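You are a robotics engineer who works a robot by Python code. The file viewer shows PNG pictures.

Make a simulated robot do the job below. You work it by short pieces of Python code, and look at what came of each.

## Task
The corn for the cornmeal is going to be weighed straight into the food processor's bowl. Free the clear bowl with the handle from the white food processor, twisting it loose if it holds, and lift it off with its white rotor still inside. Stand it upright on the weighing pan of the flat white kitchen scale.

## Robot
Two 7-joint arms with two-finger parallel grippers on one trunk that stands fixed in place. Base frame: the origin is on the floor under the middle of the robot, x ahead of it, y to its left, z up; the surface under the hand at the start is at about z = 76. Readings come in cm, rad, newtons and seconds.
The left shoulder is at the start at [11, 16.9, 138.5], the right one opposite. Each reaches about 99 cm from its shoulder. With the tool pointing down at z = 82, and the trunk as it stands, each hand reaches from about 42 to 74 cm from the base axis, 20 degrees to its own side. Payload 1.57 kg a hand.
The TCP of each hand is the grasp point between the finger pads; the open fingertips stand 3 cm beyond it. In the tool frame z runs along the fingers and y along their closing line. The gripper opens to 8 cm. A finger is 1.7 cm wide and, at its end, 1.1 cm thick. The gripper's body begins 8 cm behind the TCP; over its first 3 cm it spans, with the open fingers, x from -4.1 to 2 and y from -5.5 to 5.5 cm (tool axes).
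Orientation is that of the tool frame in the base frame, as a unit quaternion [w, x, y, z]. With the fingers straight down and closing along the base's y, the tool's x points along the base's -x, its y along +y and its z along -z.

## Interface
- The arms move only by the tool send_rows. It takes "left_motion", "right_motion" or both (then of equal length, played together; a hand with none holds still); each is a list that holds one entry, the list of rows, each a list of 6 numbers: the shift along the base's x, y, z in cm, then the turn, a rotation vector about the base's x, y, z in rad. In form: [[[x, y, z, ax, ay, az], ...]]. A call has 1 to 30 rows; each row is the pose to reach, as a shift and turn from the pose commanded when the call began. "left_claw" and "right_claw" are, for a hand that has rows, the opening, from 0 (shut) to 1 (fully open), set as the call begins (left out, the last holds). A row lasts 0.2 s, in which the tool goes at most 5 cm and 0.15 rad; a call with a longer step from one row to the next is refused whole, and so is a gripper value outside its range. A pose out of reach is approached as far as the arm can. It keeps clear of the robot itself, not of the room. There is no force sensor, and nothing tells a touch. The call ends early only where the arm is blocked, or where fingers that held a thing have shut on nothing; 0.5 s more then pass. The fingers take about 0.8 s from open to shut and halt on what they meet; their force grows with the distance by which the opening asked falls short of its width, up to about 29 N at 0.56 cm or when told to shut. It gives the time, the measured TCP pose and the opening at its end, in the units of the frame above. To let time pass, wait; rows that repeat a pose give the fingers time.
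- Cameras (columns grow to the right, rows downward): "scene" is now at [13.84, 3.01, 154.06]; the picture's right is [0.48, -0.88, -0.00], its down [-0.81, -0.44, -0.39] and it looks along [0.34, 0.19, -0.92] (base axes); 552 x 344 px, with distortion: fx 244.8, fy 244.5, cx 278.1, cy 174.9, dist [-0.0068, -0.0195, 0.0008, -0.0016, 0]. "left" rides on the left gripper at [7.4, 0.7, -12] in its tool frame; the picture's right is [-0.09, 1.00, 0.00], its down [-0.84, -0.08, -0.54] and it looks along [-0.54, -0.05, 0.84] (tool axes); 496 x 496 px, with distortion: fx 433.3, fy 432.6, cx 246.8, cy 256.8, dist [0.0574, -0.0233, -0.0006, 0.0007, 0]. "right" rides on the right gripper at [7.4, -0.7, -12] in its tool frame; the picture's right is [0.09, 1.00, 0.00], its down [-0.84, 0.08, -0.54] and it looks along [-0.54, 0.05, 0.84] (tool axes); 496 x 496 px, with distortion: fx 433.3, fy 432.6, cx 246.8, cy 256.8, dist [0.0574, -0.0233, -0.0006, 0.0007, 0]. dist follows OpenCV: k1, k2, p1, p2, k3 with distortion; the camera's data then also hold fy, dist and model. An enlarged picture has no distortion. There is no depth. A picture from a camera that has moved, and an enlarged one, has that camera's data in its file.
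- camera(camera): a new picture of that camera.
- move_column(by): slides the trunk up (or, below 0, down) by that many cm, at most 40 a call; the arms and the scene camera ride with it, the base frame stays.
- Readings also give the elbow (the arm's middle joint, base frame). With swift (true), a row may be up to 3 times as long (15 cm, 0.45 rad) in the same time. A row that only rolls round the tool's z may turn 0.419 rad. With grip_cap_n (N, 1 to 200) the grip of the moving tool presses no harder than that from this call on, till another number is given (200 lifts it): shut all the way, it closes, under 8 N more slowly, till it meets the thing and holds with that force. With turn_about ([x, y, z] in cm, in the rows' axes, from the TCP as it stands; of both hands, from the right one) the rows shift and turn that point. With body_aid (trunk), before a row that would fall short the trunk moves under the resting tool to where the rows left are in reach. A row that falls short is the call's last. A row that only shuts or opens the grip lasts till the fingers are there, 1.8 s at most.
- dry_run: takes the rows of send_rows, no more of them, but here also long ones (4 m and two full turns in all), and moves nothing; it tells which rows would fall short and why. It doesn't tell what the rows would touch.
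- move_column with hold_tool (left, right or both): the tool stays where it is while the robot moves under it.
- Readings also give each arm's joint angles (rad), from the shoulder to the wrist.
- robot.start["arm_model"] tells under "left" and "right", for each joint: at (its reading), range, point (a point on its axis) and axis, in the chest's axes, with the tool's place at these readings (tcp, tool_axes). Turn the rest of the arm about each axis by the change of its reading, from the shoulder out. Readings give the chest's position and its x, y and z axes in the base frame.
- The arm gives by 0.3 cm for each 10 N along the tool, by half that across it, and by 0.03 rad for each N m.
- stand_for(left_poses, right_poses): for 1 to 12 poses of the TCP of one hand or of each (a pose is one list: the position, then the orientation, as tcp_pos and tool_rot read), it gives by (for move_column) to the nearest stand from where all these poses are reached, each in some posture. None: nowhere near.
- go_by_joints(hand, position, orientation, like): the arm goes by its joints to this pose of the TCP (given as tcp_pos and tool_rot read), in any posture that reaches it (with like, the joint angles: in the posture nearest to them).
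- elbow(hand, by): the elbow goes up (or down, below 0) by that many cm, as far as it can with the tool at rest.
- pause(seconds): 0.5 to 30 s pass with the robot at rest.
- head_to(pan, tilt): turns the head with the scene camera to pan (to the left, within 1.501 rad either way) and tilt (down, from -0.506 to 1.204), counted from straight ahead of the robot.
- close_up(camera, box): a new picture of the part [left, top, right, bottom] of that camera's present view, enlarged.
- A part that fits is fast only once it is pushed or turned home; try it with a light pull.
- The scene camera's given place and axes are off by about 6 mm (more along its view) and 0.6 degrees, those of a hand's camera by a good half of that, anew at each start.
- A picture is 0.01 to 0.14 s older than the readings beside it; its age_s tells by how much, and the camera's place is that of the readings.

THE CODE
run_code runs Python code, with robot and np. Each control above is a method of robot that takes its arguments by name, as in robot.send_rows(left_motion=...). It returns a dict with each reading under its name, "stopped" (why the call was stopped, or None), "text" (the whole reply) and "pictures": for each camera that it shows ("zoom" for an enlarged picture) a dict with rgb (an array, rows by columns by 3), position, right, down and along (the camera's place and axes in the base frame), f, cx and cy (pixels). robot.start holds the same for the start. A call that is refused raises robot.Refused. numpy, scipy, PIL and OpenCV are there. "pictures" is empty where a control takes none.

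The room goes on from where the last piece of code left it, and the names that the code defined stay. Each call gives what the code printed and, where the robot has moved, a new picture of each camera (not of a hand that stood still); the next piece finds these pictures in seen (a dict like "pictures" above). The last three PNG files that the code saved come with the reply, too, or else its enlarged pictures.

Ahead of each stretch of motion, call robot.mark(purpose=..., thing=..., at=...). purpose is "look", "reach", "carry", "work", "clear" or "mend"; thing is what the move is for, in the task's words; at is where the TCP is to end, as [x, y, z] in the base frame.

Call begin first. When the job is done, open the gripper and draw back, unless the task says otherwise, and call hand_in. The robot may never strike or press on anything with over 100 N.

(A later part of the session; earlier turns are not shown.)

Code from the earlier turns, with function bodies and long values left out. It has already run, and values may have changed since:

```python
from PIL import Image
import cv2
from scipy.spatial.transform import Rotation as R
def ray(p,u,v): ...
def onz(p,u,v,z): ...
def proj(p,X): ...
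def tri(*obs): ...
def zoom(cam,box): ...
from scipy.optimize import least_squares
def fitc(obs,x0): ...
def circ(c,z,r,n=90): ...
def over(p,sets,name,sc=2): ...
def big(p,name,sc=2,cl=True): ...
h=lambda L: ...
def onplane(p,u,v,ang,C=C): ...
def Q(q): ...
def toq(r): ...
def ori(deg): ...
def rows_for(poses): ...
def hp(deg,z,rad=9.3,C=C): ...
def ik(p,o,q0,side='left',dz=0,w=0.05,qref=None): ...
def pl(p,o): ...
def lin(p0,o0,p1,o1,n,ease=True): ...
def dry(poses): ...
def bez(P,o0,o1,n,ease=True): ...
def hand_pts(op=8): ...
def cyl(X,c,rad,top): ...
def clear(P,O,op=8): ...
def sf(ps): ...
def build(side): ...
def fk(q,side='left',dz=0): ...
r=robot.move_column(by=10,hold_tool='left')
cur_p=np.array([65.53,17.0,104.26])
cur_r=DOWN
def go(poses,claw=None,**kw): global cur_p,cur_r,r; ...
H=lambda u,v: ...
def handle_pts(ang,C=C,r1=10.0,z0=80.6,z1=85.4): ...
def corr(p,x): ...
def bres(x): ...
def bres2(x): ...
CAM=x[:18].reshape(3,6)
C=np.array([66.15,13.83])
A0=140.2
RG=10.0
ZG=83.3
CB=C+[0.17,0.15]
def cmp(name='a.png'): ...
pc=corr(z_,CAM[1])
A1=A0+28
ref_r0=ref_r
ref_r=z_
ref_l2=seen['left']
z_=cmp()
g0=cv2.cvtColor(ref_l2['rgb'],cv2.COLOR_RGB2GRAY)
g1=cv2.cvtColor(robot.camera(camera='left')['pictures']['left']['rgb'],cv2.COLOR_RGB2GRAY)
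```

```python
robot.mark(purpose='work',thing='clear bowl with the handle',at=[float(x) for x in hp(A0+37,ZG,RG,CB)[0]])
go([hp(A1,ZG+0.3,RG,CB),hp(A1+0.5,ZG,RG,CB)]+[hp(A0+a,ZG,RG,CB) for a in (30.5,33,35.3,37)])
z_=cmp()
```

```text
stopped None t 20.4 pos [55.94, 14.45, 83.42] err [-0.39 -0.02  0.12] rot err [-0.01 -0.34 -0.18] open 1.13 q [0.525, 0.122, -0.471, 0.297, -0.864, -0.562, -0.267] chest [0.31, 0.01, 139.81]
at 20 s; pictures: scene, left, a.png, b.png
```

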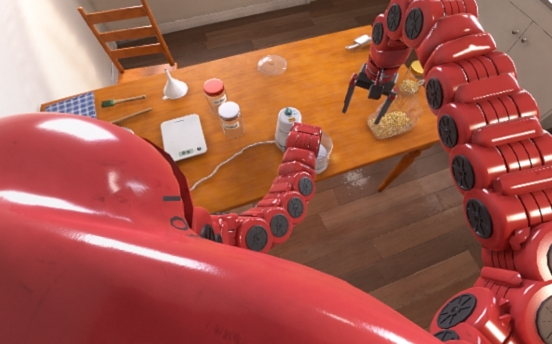

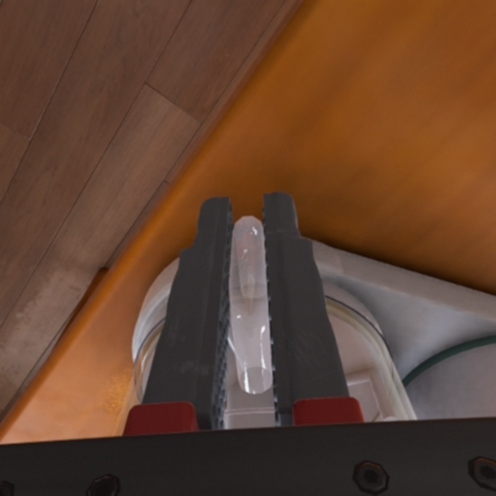

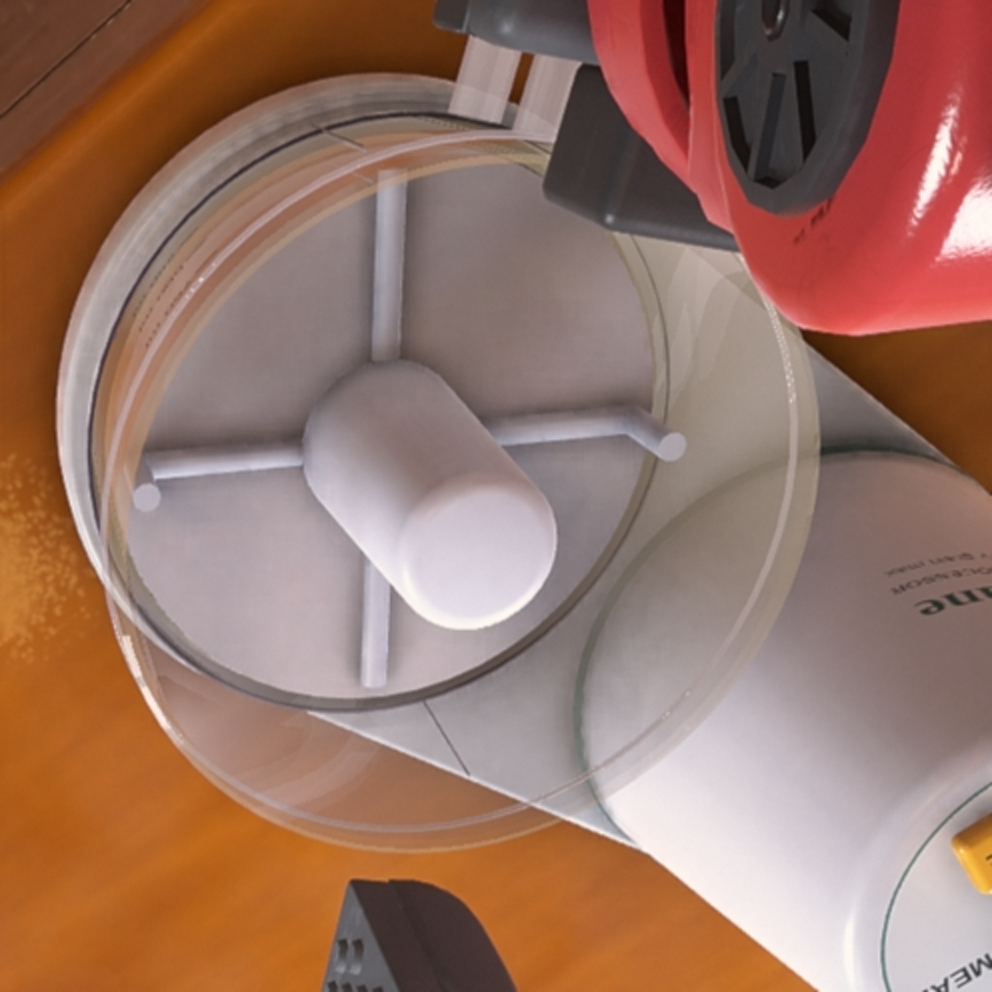

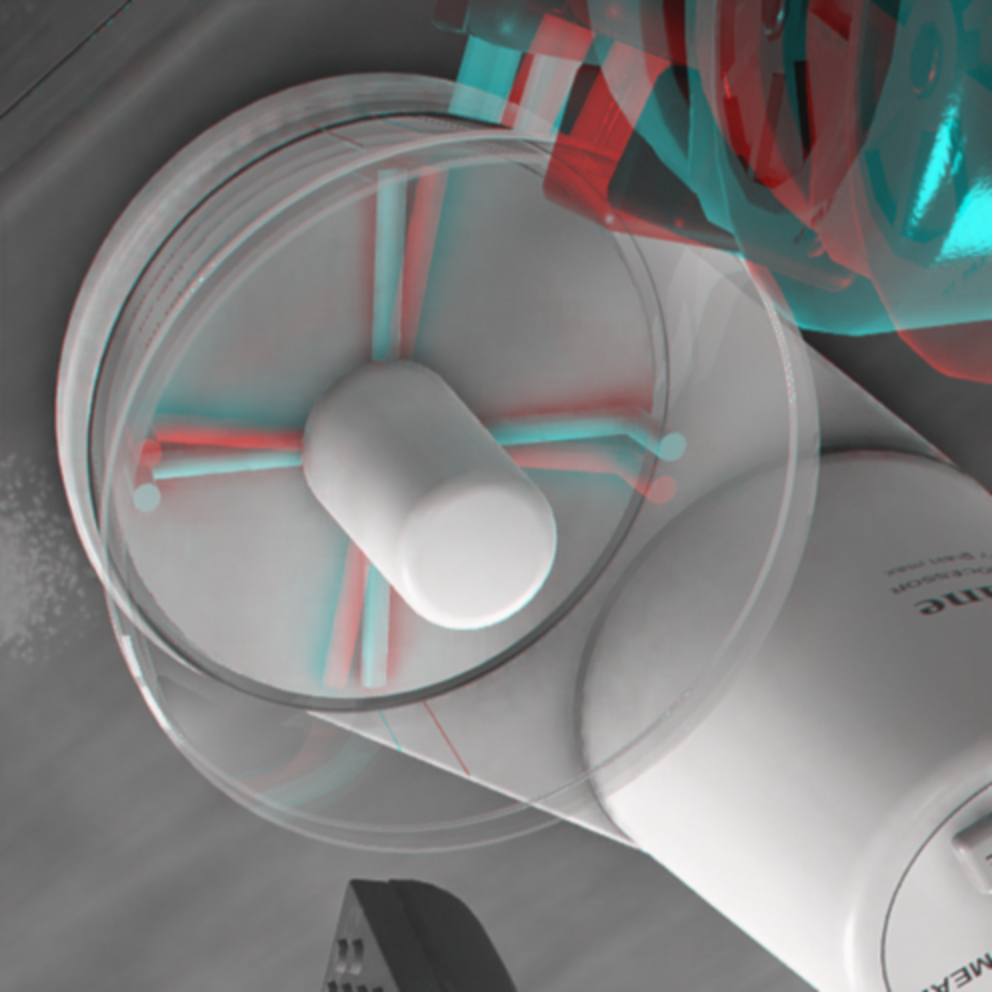

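```python
def shift(a,b,box):
    l,t,r_,b_=box
    A=cv2.cvtColor(a['rgb'],cv2.COLOR_RGB2GRAY).astype(np.float32);B=cv2.cvtColor(b['rgb'],cv2.COLOR_RGB2GRAY).astype(np.float32)
    W=np.array([[1,0,l],[0,1,t]],np.float32)
    try: cc,W=cv2.findTransformECC(A[t:b_,l:r_],B,W,cv2.MOTION_TRANSLATION,(3,100,1e-5),None,3)
    except Exception as e: return None
    return np.round(W[:,2]-[l,t],2)
def shifts(z): print({n:shift(ref_r0,z,b) for n,b in dict(table=(2,230,38,330),rotor=(205,250,285,322),text=(440,275,492,315),pulse=(440,405,492,470),baseL=(20,150,44,250),baseT=(100,30,170,55)).items()})
shifts(ref_r);shifts(z_)
path=[hp(A0+a,ZG,RG,CB) for a in (38.3,40.5,43,45.3,47)]
print(dry(path+[hp(A0+a,ZG,RG,CB) for a in (55,65,75,90)]))
robot.mark(purpose='work',thing='clear bowl with the handle',at=[float(x) for x in path[-1][0]])
go(path)
z_=cmp();shifts(z_)
```

```text
{'table': array([ 0.15, -0.03]), 'rotor': array([ 0.76, -0.08]), 'text': array([ 0.45, -0.11]), 'pulse': array([ 0.51, -0.05]), 'baseL': array([ 0.1 , -0.03]), 'baseT': array([ 0.12, -0.17])}
{'table': array([0.68, 0.33]), 'rotor': array([1.36, 0.29]), 'text': array([0.46, 0.51]), 'pulse': array([0.44, 0.52]), 'baseL': array([0.64, 0.11]), 'baseT': array([0.44, 0.27])}
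every row is in reach
stopped None t 21.9 pos [56.11, 12.67, 83.38] err [-0.29 -0.06  0.08] rot err [-0.11 -0.12 -0.09] open 1.13 q [0.504, 0.124, -0.478, 0.288, -0.871, -0.56, -0.038] chest [0.3, 0.03, 139.81]
{'table': array([0.45, 0.26]), 'rotor': array([1.18, 1.2 ]), 'text': array([0.33, 0.52]), 'pulse': array([0.26, 0.52]), 'baseL': array([0.47, 0.24]), 'baseT': array([-1.32,  0.7 ])}
at 22 s; pictures: scene, left, a.png, b.png
```

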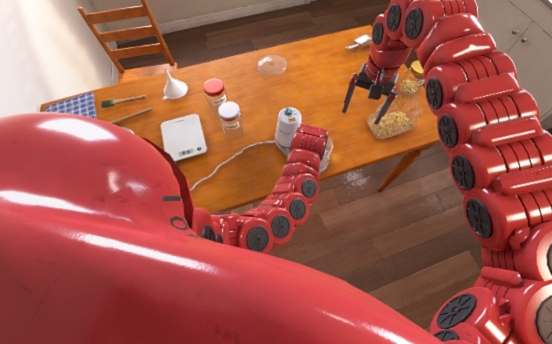

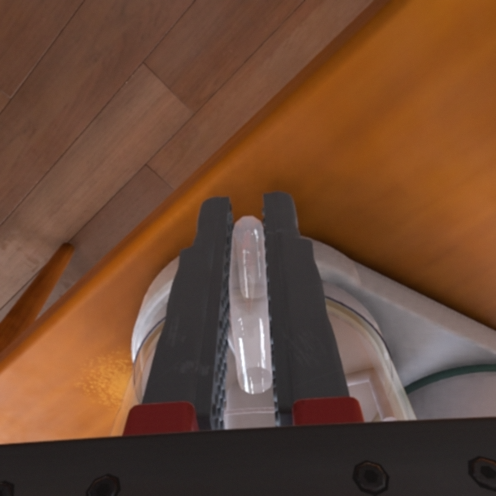

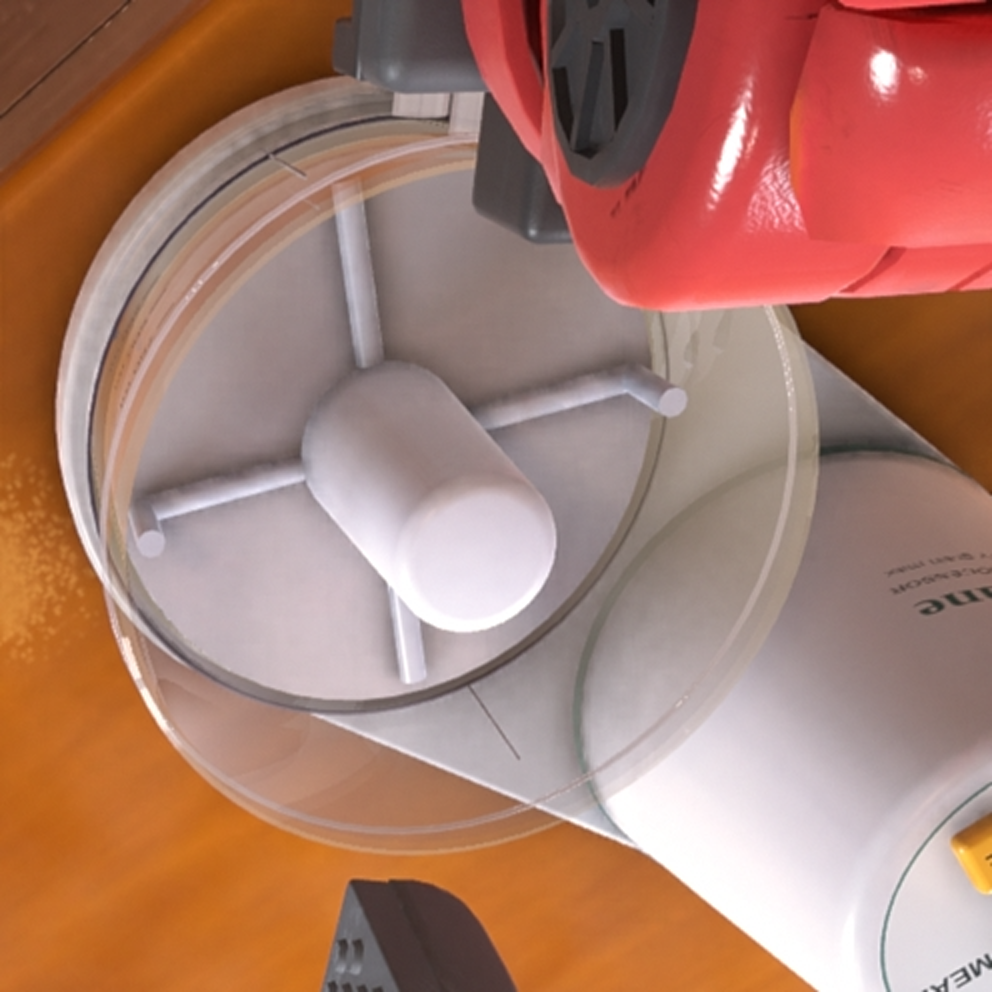

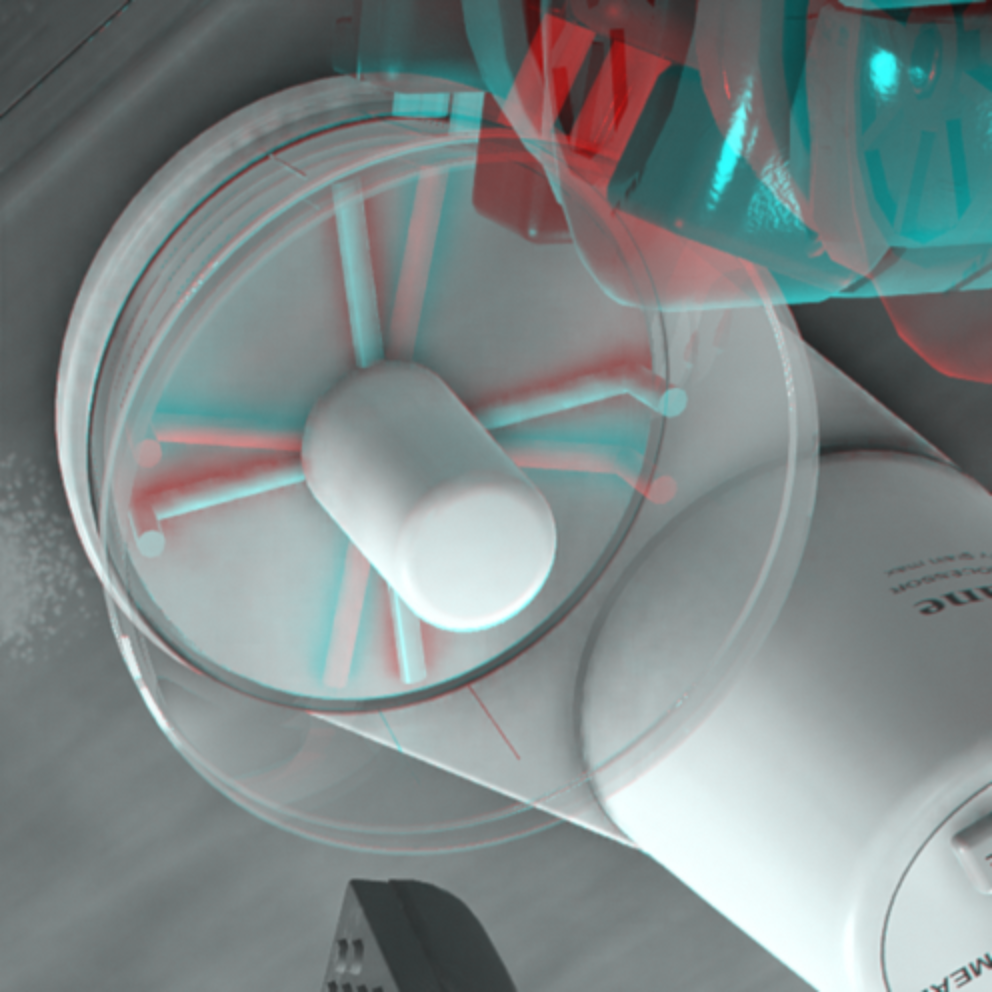

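```python
A1=A0+47
ref_r=z_;ref_l2=seen['left']
robot.mark(purpose='work',thing='clear bowl with the handle',at=[float(x) for x in hp(A1,ZG+0.8,RG,CB)[0]])
go([hp(A1,ZG+z,RG,CB) for z in (0.2,0.5,0.8)])
z_=cmp();shifts(z_)
def cmpl(ref,name='c.png'):
    g0=cv2.cvtColor(ref['rgb'],cv2.COLOR_RGB2GRAY);g1=cv2.cvtColor(robot.camera(camera='left')['pictures']['left']['rgb'],cv2.COLOR_RGB2GRAY)
    Image.fromarray(cv2.resize(np.dstack([g0,g1,g1]),None,fx=2,fy=2)).save(name)
cmpl(ref_l2)
```

```text
stopped None t 22.8 pos [56.16, 12.83, 84.12] err [-0.24  0.1   0.02] rot err [-0.03  0.46  0.02] open 1.13 q [0.497, 0.127, -0.48, 0.293, -0.874, -0.571, -0.044] chest [0.49, 0.13, 139.88]
{'table': array([ 0.4, -0.5]), 'rotor': array([8.55, 8.31]), 'text': array([ 0.65, -0.66]), 'pulse': array([ 0.6 , -0.65]), 'baseL': array([ 0.43, -0.66]), 'baseT': array([ 0.34, -0.89])}
at 23 s; pictures: scene, left, a.png, b.png, c.png
```

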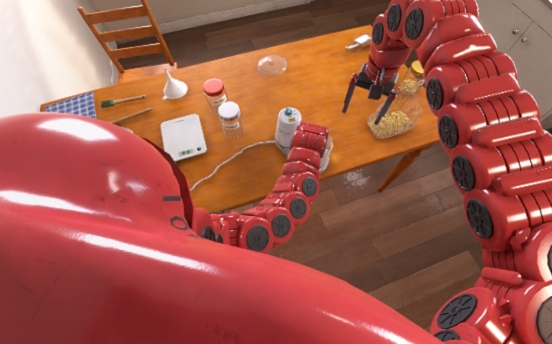

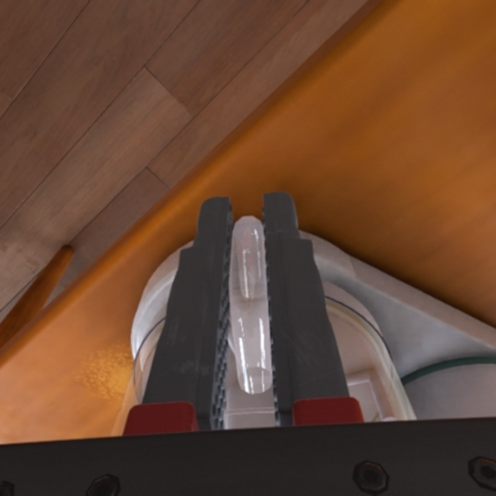

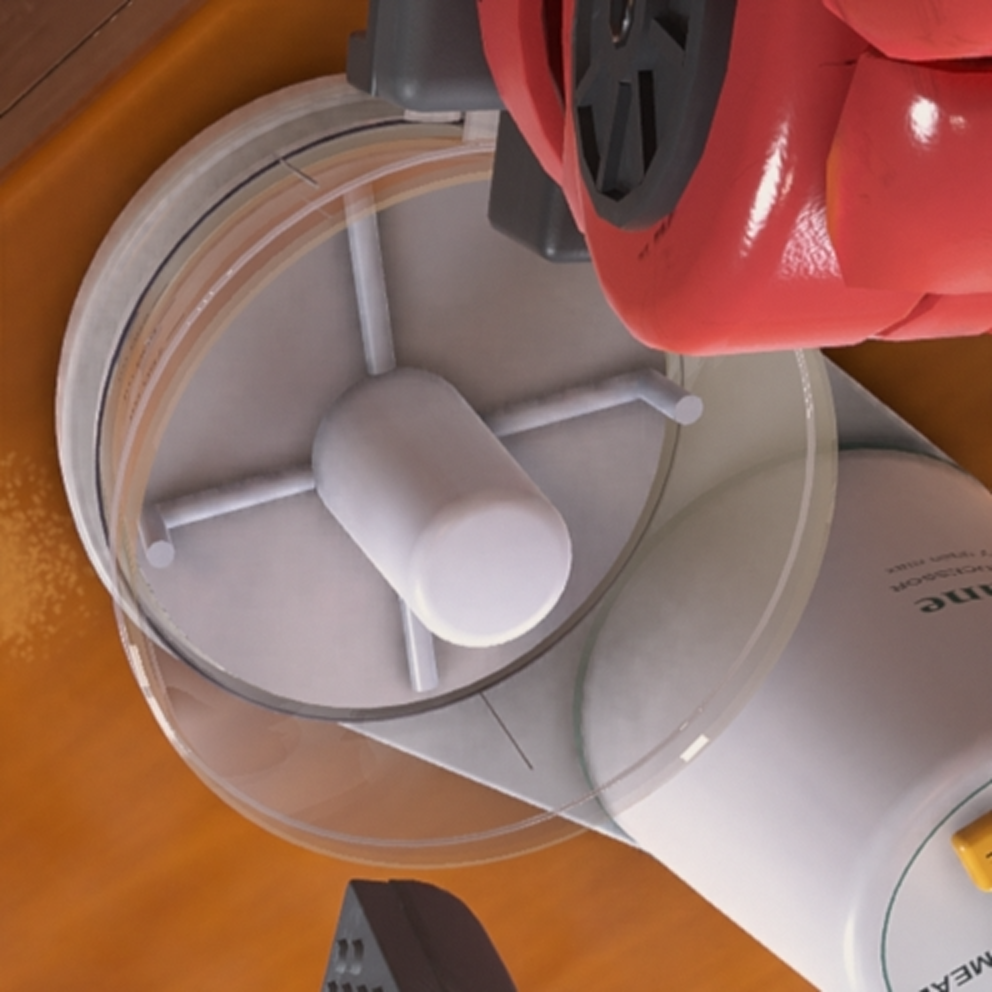

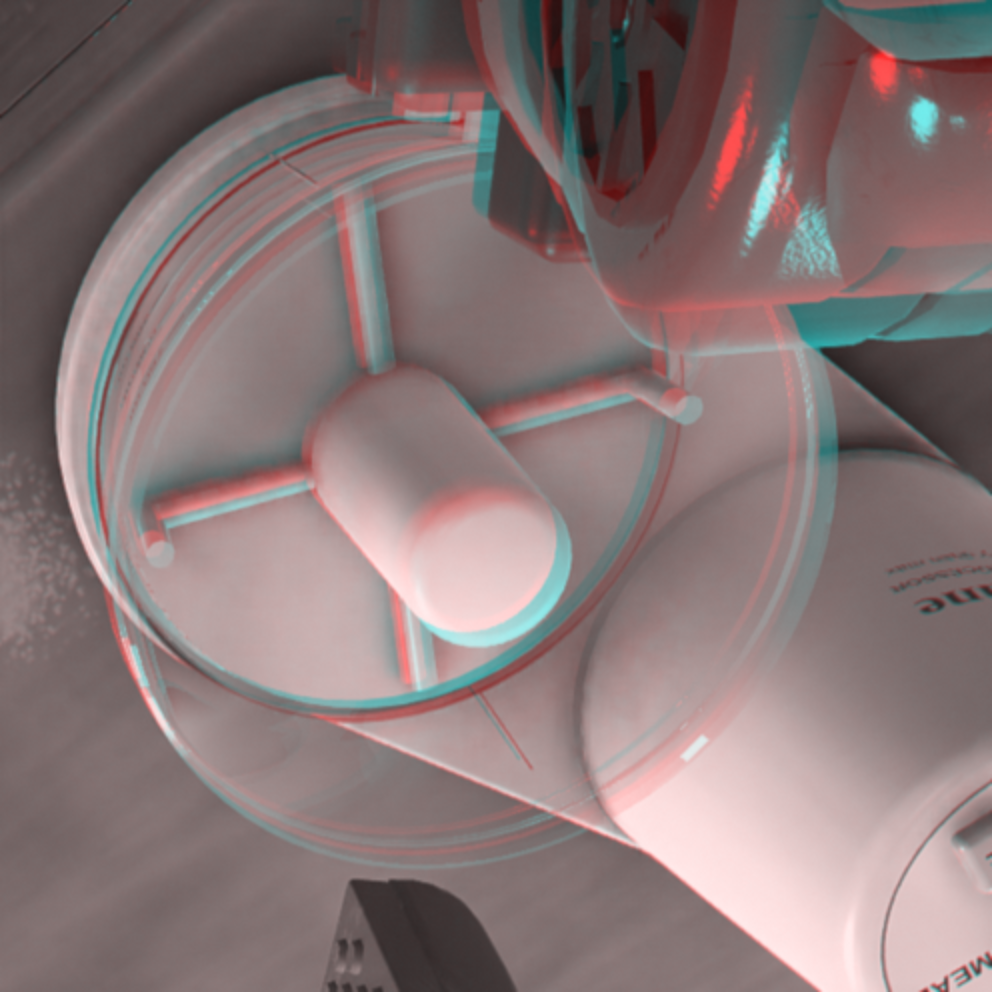

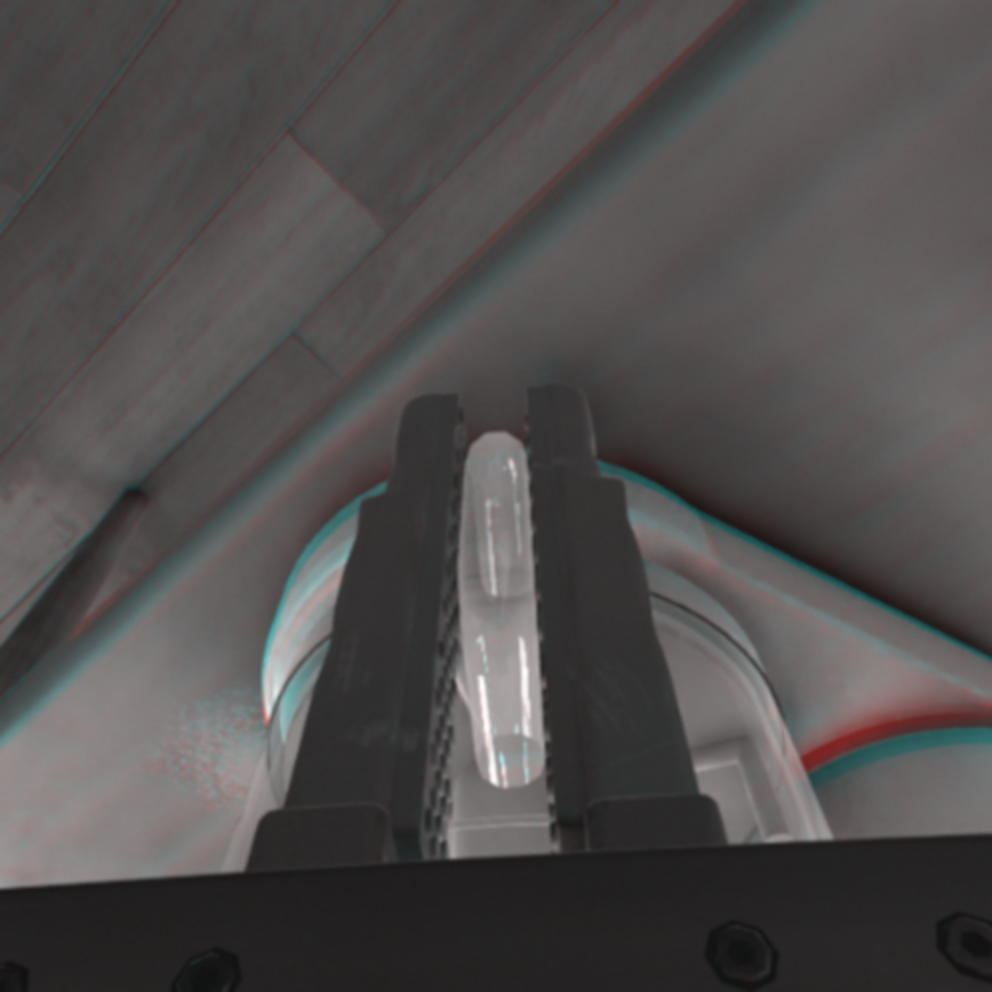

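```python
up=hp(A1,ZG+10.5,RG,CB)
path=lin(cur_p,cur_r,*up,9)
print(dry(path))
robot.mark(purpose='carry',thing='clear bowl with the handle',at=[float(x) for x in up[0]])
ref_l3=seen['left']
if 'every row' in dry(path): go(path)
print(r['left_elbow'],r['right_tcp_pos'])
robot.camera(camera='right')
z_=zoom('scene',[270,95,380,180]);big(z_,'a.png',cl=False);cmpl(ref_l3)
```

```text
every row is in reach
stopped stopped in row 8 (left hand): the held thing left the tool; the commanded pose is now the measured one t 24.8 pos [56.32, 12.61, 93.28] err [-0.08 -0.12 -0.52] rot err [-0.11 -0.12  0.02] open 0.0 q [0.391, 0.147, -0.557, 0.37, -1.073, -0.656, -0.171] chest [0.47, -0.03, 139.79]
[37.19, 7.15, 116.65] [64.33, 2.46, 114.35]
at 25 s; pictures: scene, left, a.png, c.png
```

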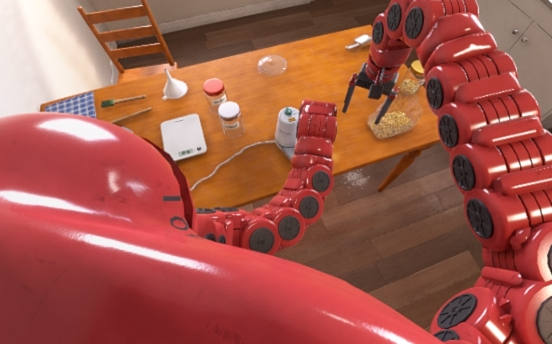

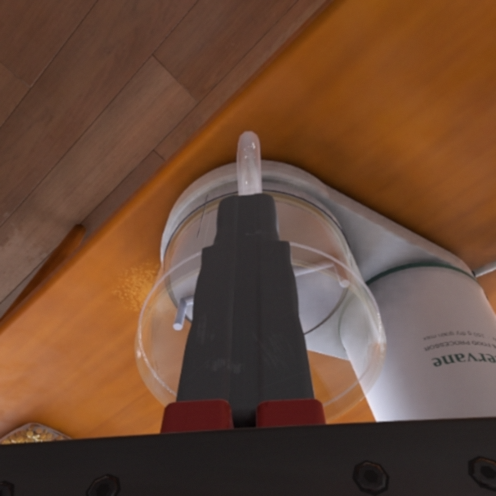

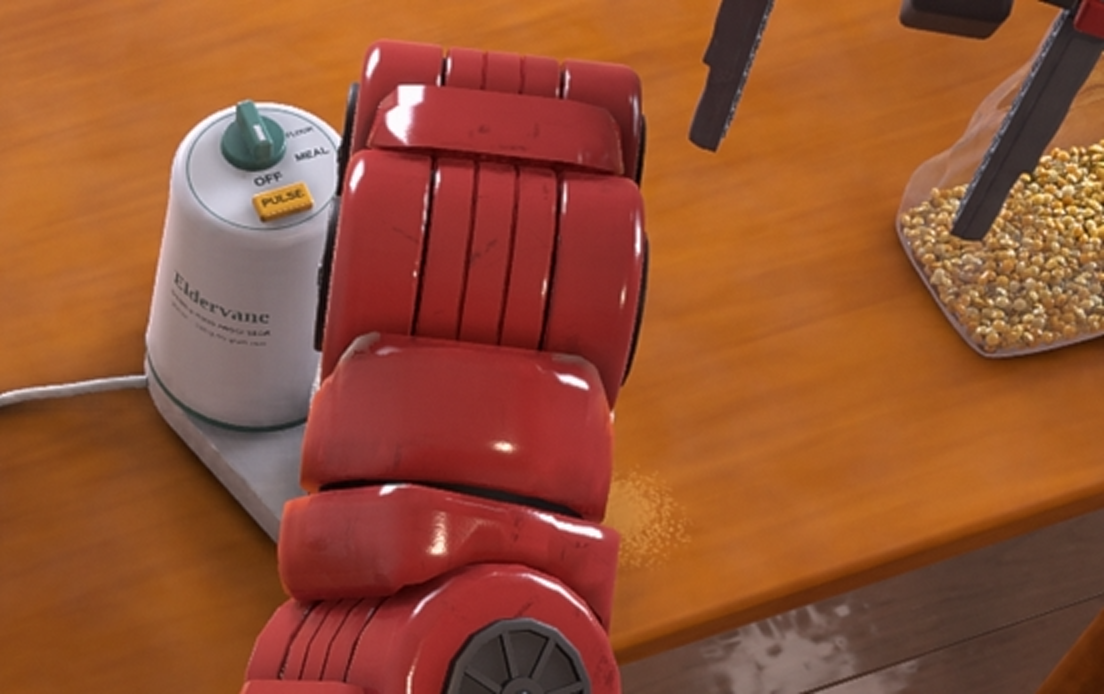

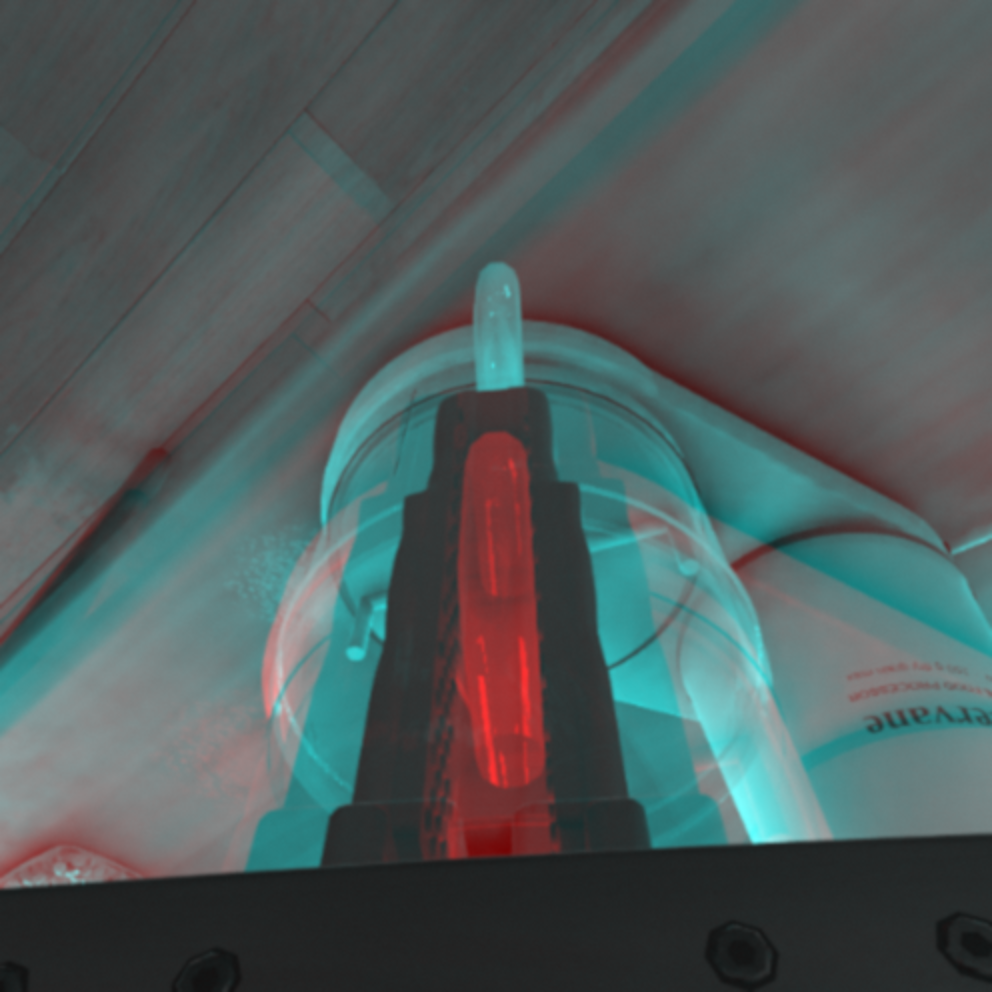

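```python
print(r['text'])
cur_p=np.array(r['left_tcp_pos']);cur_r=Q(r['left_tool_rot'])
z_=cmp();shifts(z_)
zl5=zoom('left',[120,110,400,390]);big(zl5,'c.png')
```

```text
clock: 24.8
left_tcp_pos: [56.32, 12.61, 93.28]
left_tool_rot: [0.001, -0.063, 0.998, -0.001]
left_opening: 0.0
left_joint angles: [0.391, 0.147, -0.557, 0.37, -1.073, -0.656, -0.171]
left_elbow: [37.19, 7.15, 116.65]
right_tcp_pos: [64.33, 2.46, 114.35]
right_tool_rot: [-0.002, 0.0, 1.0, -0.001]
right_opening: 8.01
right_joint angles: [0.41, 0.628, -0.501, 0.007, 0.269, -0.588, 0.62]
right_elbow: [48.32, -9.02, 140.92]
left joints allow a turn about the tool's z of: [2.793, -3.142]
trunk travel left (down, up): [-79.7, 9.3]
chest position: [0.47, -0.03, 139.79]
chest axes: [[1.0, 0.0001, -0.003], [-0.0001, 1.0, -0.0001], [0.003, 0.0001, 1.0]]
head pan, tilt: [0.452, 1.1]
stopped in row 8 (left hand): the held thing left the tool; the commanded pose is now the measured one
{'table': array([0.39, 0.09]), 'rotor': array([ 1.36, -0.2 ]), 'text': array([0.44, 0.21]), 'pulse': array([0.4 , 0.21]), 'baseL': array([ 0.39, -0.04]), 'baseT': array([ 0.28, -0.13])}
at 25 s; pictures: a.png, b.png, c.png
```

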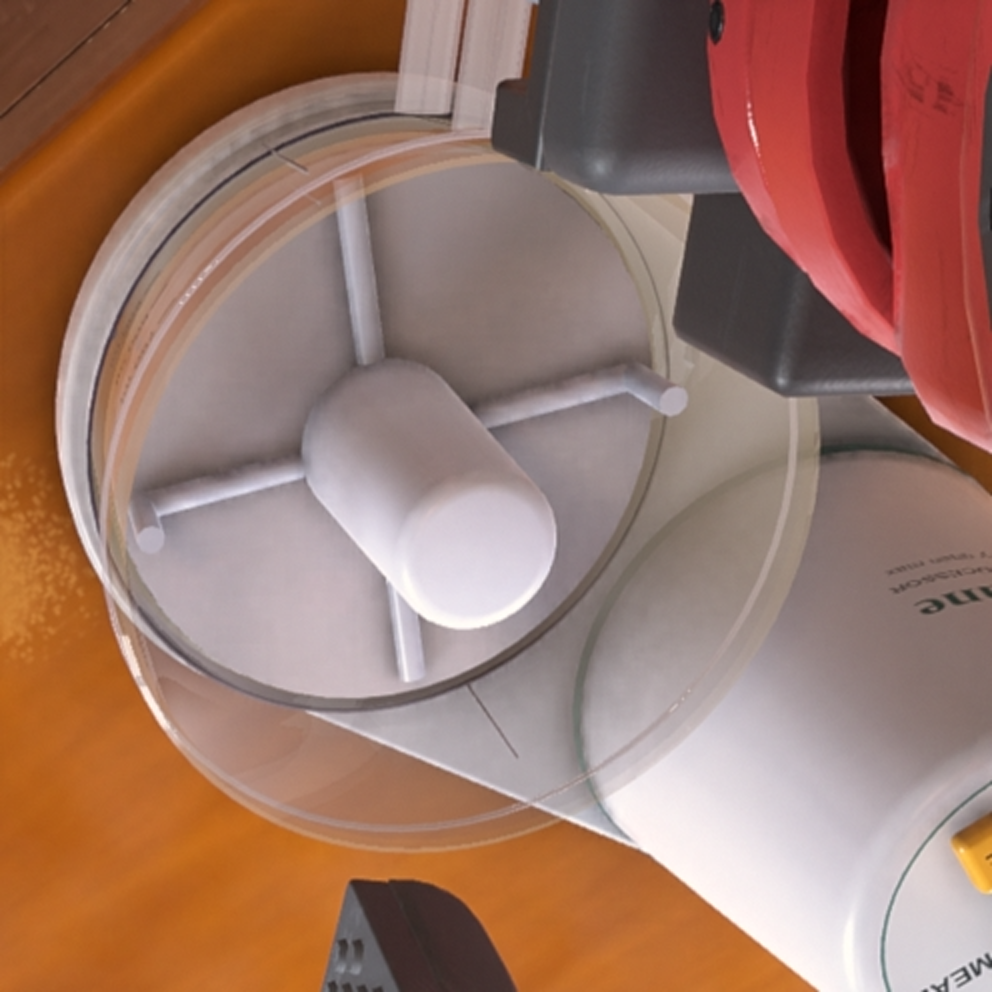

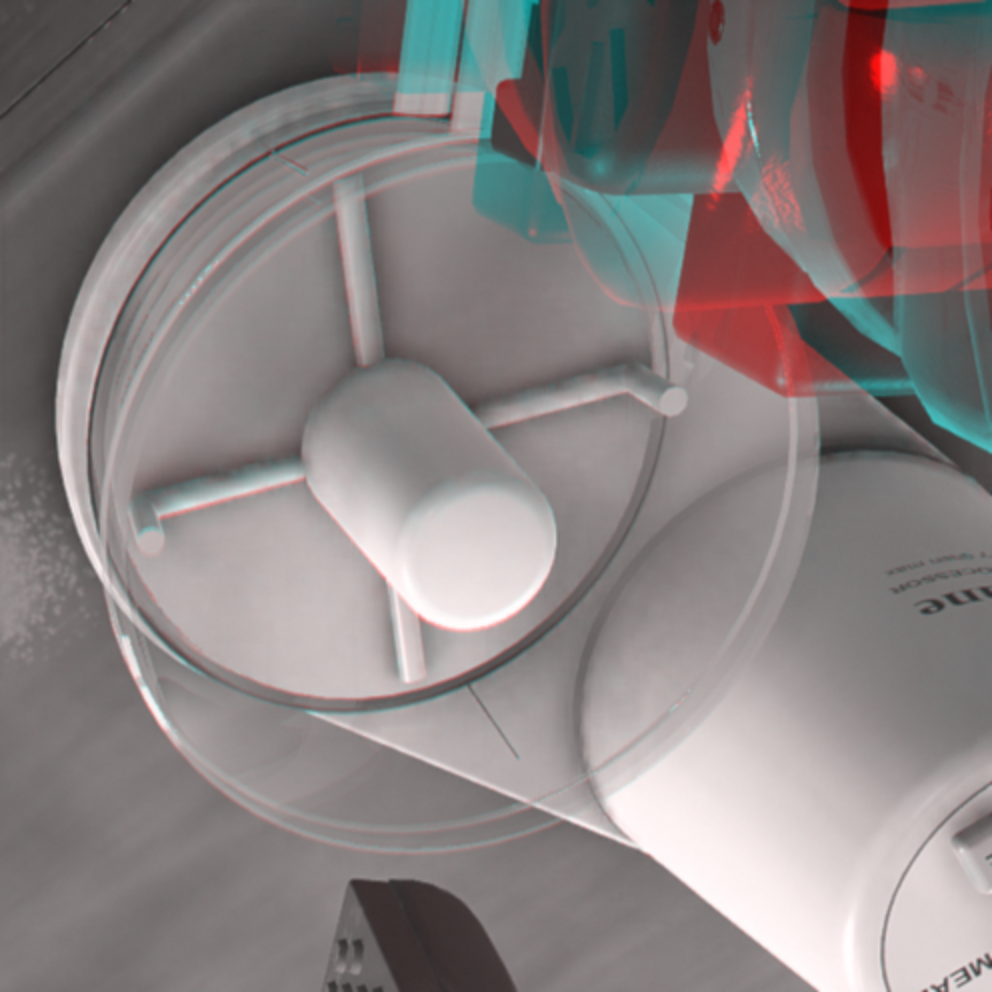

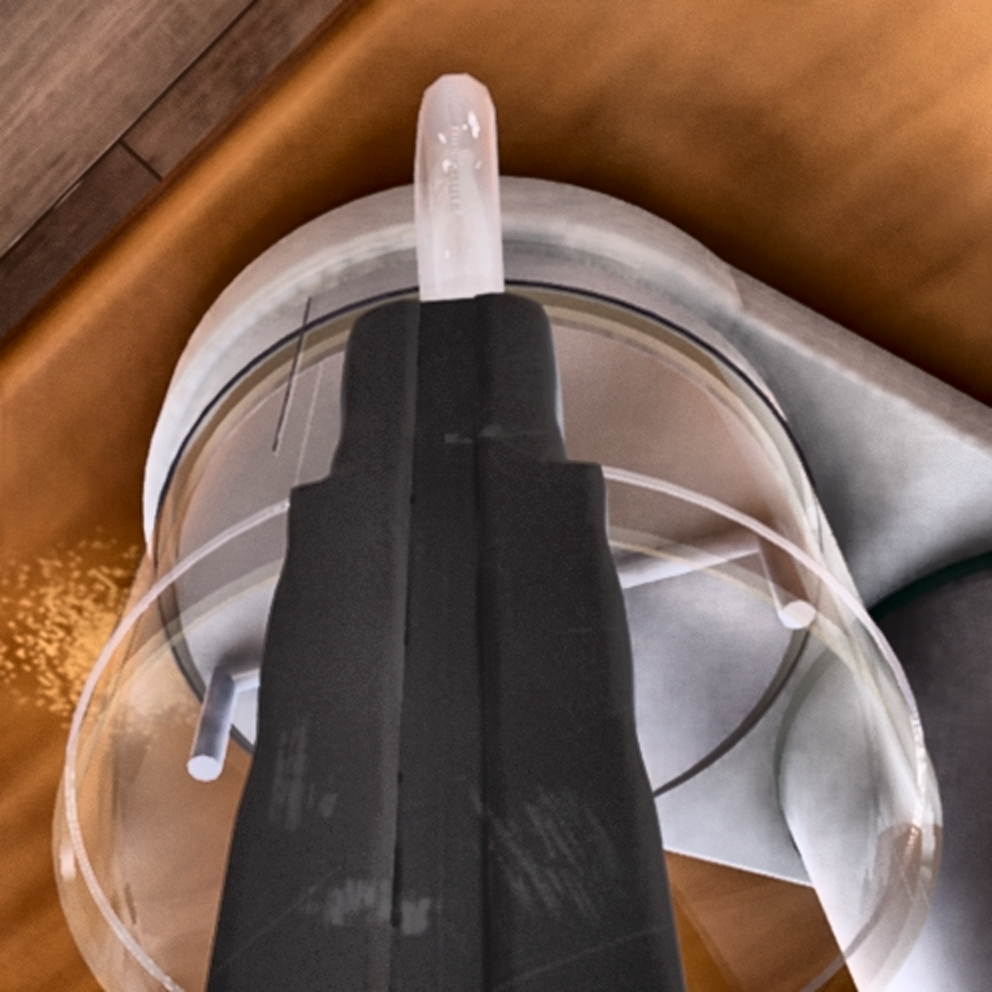

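```python
import glob,os
fs=sorted(glob.glob('**/*.png',recursive=True));print([os.path.basename(f) for f in fs][-70:])
z_after=z_
for f in fs:
    if 'zoom' in f:
        im=np.array(Image.open(f).convert('RGB'))
        if im.shape==ref_r0['rgb'].shape:
            t=shift(ref_r0,{'rgb':im},(2,230,38,330));t2=shift(ref_r0,{'rgb':im},(150,430,260,494))
            if t is not None and t2 is not None and np.abs(t).max()<3 and np.abs(t2).max()<1: print(f,end=' ');shifts({'rgb':im})
```

```text
['044_right.png', '044_scene.png', '045_scene.png', '087_zoom.png', '088_left.png', '088_right.png', '088_scene.png', '093_left.png', '093_right.png', '093_scene.png', '094_zoom.png', '095_zoom.png', '097_left.png', '097_right.png', '097_scene.png', '100_left.png', '100_right.png', '100_scene.png', '101_zoom.png', '103_scene.png', '104_zoom.png', '105_zoom.png', '106_left.png', '106_right.png', '106_scene.png', '109_right.png', '110_left.png', '110_right.png', '110_scene.png', '111_zoom.png', '112_zoom.png', '114_left.png', '116_zoom.png', '117_left.png', '117_right.png', '117_scene.png', '119_zoom.png', '120_left.png', '120_right.png', '120_scene.png', '122_zoom.png', '123_left.png', '123_right.png', '123_scene.png', '125_zoom.png', '126_left.png', '127_left.png', '127_right.png', '127_scene.png', '129_zoom.png', '130_left.png', '130_right.png', '130_scene.png', '133_zoom.png', '134_left.png', '134_right.png', '134_scene.png', '136_zoom.png', '137_left.png', '138_left.png', '138_right.png', '138_scene.png', '142_right.png', '143_zoom.png', '144_left.png', '145_left.png', '145_right.png', '145_scene.png', '146_zoom.png', '147_zoom.png']
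pics/095_zoom.png {'table': array([0.55, 0.75]), 'rotor': array([0.93, 0.6 ]), 'text': array([1.08, 0.77]), 'pulse': array([ 3.75, -2.43]), 'baseL': array([0.53, 0.63]), 'baseT': array([1.27, 0.45])}
pics/111_zoom.png {'table': array([-0.05,  0.04]), 'rotor': array([-0.01, -0.  ]), 'text': array([-0.03,  0.01]), 'pulse': array([ 0.04, -0.03]), 'baseL': array([-0.08, -0.06]), 'baseT': array([-0.06, -0.01])}
pics/116_zoom.png {'table': array([-0.09, -0.08]), 'rotor': array([ 0.25, -0.31]), 'text': array([ 0.21, -0.31]), 'pulse': array([ 0.26, -0.18]), 'baseL': array([-0.14, -0.25]), 'baseT': array([-0.32, -0.19])}
pics/119_zoom.png {'table': array([0.18, 0.06]), 'rotor': array([ 0.77, -0.06]), 'text': array([ 0.48, -0.05]), 'pulse': array([ 0.56, -0.03]), 'baseL': array([0.18, 0.  ]), 'baseT': array([-0.07,  0.01])}
pics/122_zoom.png {'table': array([ 0.15, -0.03]), 'rotor': array([ 0.76, -0.08]), 'text': array([ 0.45, -0.11]), 'pulse': array([ 0.51, -0.05]), 'baseL': array([ 0.1 , -0.03]), 'baseT': array([ 0.12, -0.17])}
pics/125_zoom.png {'table': array([ 1.34, -1.34]), 'rotor': array([2.74, 3.52]), 'text': array([ 2.1, 84.8]), 'pulse': array([0.12, 6.75]), 'baseL': array([ 1.48, -1.49]), 'baseT': array([ 1.53, -2.2 ])}
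pics/129_zoom.png {'table': array([0.68, 0.33]), 'rotor': array([1.36, 0.29]), 'text': array([0.46, 0.51]), 'pulse': array([0.44, 0.52]), 'baseL': array([0.64, 0.11]), 'baseT': array([0.44, 0.27])}
pics/133_zoom.png {'table': array([0.45, 0.26]), 'rotor': array([1.18, 1.2 ]), 'text': array([0.33, 0.52]), 'pulse': array([0.26, 0.52]), 'baseL': array([0.47, 0.24]), 'baseT': array([-1.32,  0.7 ])}
pics/136_zoom.png {'table': array([ 0.4, -0.5]), 'rotor': array([8.55, 8.31]), 'text': array([ 0.65, -0.66]), 'pulse': array([ 0.6 , -0.65]), 'baseL': array([ 0.43, -0.66]), 'baseT': array([ 0.34, -0.89])}
pics/146_zoom.png {'table': array([0.39, 0.09]), 'rotor': array([ 1.36, -0.2 ]), 'text': array([0.44, 0.21]), 'pulse': array([0.4 , 0.21]), 'baseL': array([ 0.39, -0.04]), 'baseT': array([ 0.28, -0.13])}
at 25 s; pictures: none, as the robot has not moved
```

```python
def ld(n): d=dict(ref_r);d['rgb']=np.array(Image.open(f'pics/{n}_zoom.png').convert('RGB'));return d
A_,B_,D_=ld(133),ld(136),ld(146)
pc=corr(ref_r,CAM[1])
feat={'rotor':((478,555),89.5,42),'tipR':((672,402),83.5,11),'tipL':((152,543),83.5,11),'armB':((411,678),81.0,12),'seam':((518,757),84.0,9),'elbR':((628,376),81.0,11),'elbL':((145,505),81,11),'hubL':((305,470),81,12),'hubT':((372,362),81,12)}
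def track(A,B,u,v,w,sr=16):
    a=cv2.cvtColor(A['rgb'],cv2.COLOR_RGB2GRAY).astype(np.float32);b=cv2.cvtColor(B['rgb'],cv2.COLOR_RGB2GRAY).astype(np.float32)
    u,v=int(round(u)),int(round(v));k=6
    t=cv2.resize(a[v-w:v+w+1,u-w:u+w+1],None,fx=k,fy=k,interpolation=cv2.INTER_CUBIC);S=cv2.resize(b[v-w-sr:v+w+sr+1,u-w-sr:u+w+sr+1],None,fx=k,fy=k,interpolation=cv2.INTER_CUBIC)
    m=cv2.matchTemplate(S,t,cv2.TM_CCOEFF_NORMED);_,mx,_,loc=cv2.minMaxLoc(m);return np.array(loc)/k-sr,mx
def bowl_motion(A,B,verbose=False):
    t0=shift(A,B,(2,230,38,330));X=[];U=[]
    for n,(uv,z,w) in feat.items():
        u,v=H(*uv);d,mx=track(A,B,u,v,w)
        if verbose: print(n,d-t0,round(mx,2))
        if mx>.8: X.append(onz(pc,u,v,z));U.append(np.array([u,v])+d-t0)
    X=np.array(X);U=np.array(U);c0=np.array([*C,80])
    o=least_squares(lambda x:(proj(pc,R.from_rotvec(x[3:]).apply(X-c0)+c0+x[:3])-U).ravel(),np.zeros(6),loss='soft_l1',f_scale=.3,diff_step=None)
    print('shift',o.x[:3].round(3),'tilt deg',np.degrees(o.x[3:]),'rms',np.sqrt(np.mean(o.fun**2)).round(2),len(X))
bowl_motion(A_,B_,True);bowl_motion(A_,D_,True)
zl6=zoom('left',[150,150,260,260]);big(zl6,'a.png')
zl7=zoom('left',[265,160,385,280]);big(zl7,'b.png')
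zr7=zoom('right',[275,10,375,110]);big(zr7,'c.png')
```

```text
rotor [7.27 7.98] 0.98
tipR [7.77 4.32] 0.97
tipL [4.77 5.98] 0.98
armB [5.77 4.48] 1.0
seam [6.27 5.32] 0.98
elbR [7.1  3.48] 0.97
elbL [4.77 4.98] 0.98
hubL [5.27 4.48] 0.99
hubT [5.77 4.32] 0.99
shift [0.03 0.15 0.54] tilt deg [-0.11  0.58  0.26] rms 0.1 9
rotor [ 0.13 -1.17] 1.0
tipR [ 0.3  -0.34] 0.99
tipL [-0.04 -1.84] 0.98
armB [-0.54 -0.67] 1.0
seam [-0.87 -0.84] 0.98
elbR [ 0.13 -0.51] 0.99
elbL [-0.04 -1.51] 0.98
hubL [ 0.13 -1.34] 0.99
hubT [ 0.63 -1.34] 0.98
shift [-0.05 -0.   -0.02] tilt deg [-0.    0.04 -0.33] rms 0.12 9
at 25 s; pictures: a.png, b.png, c.png
```

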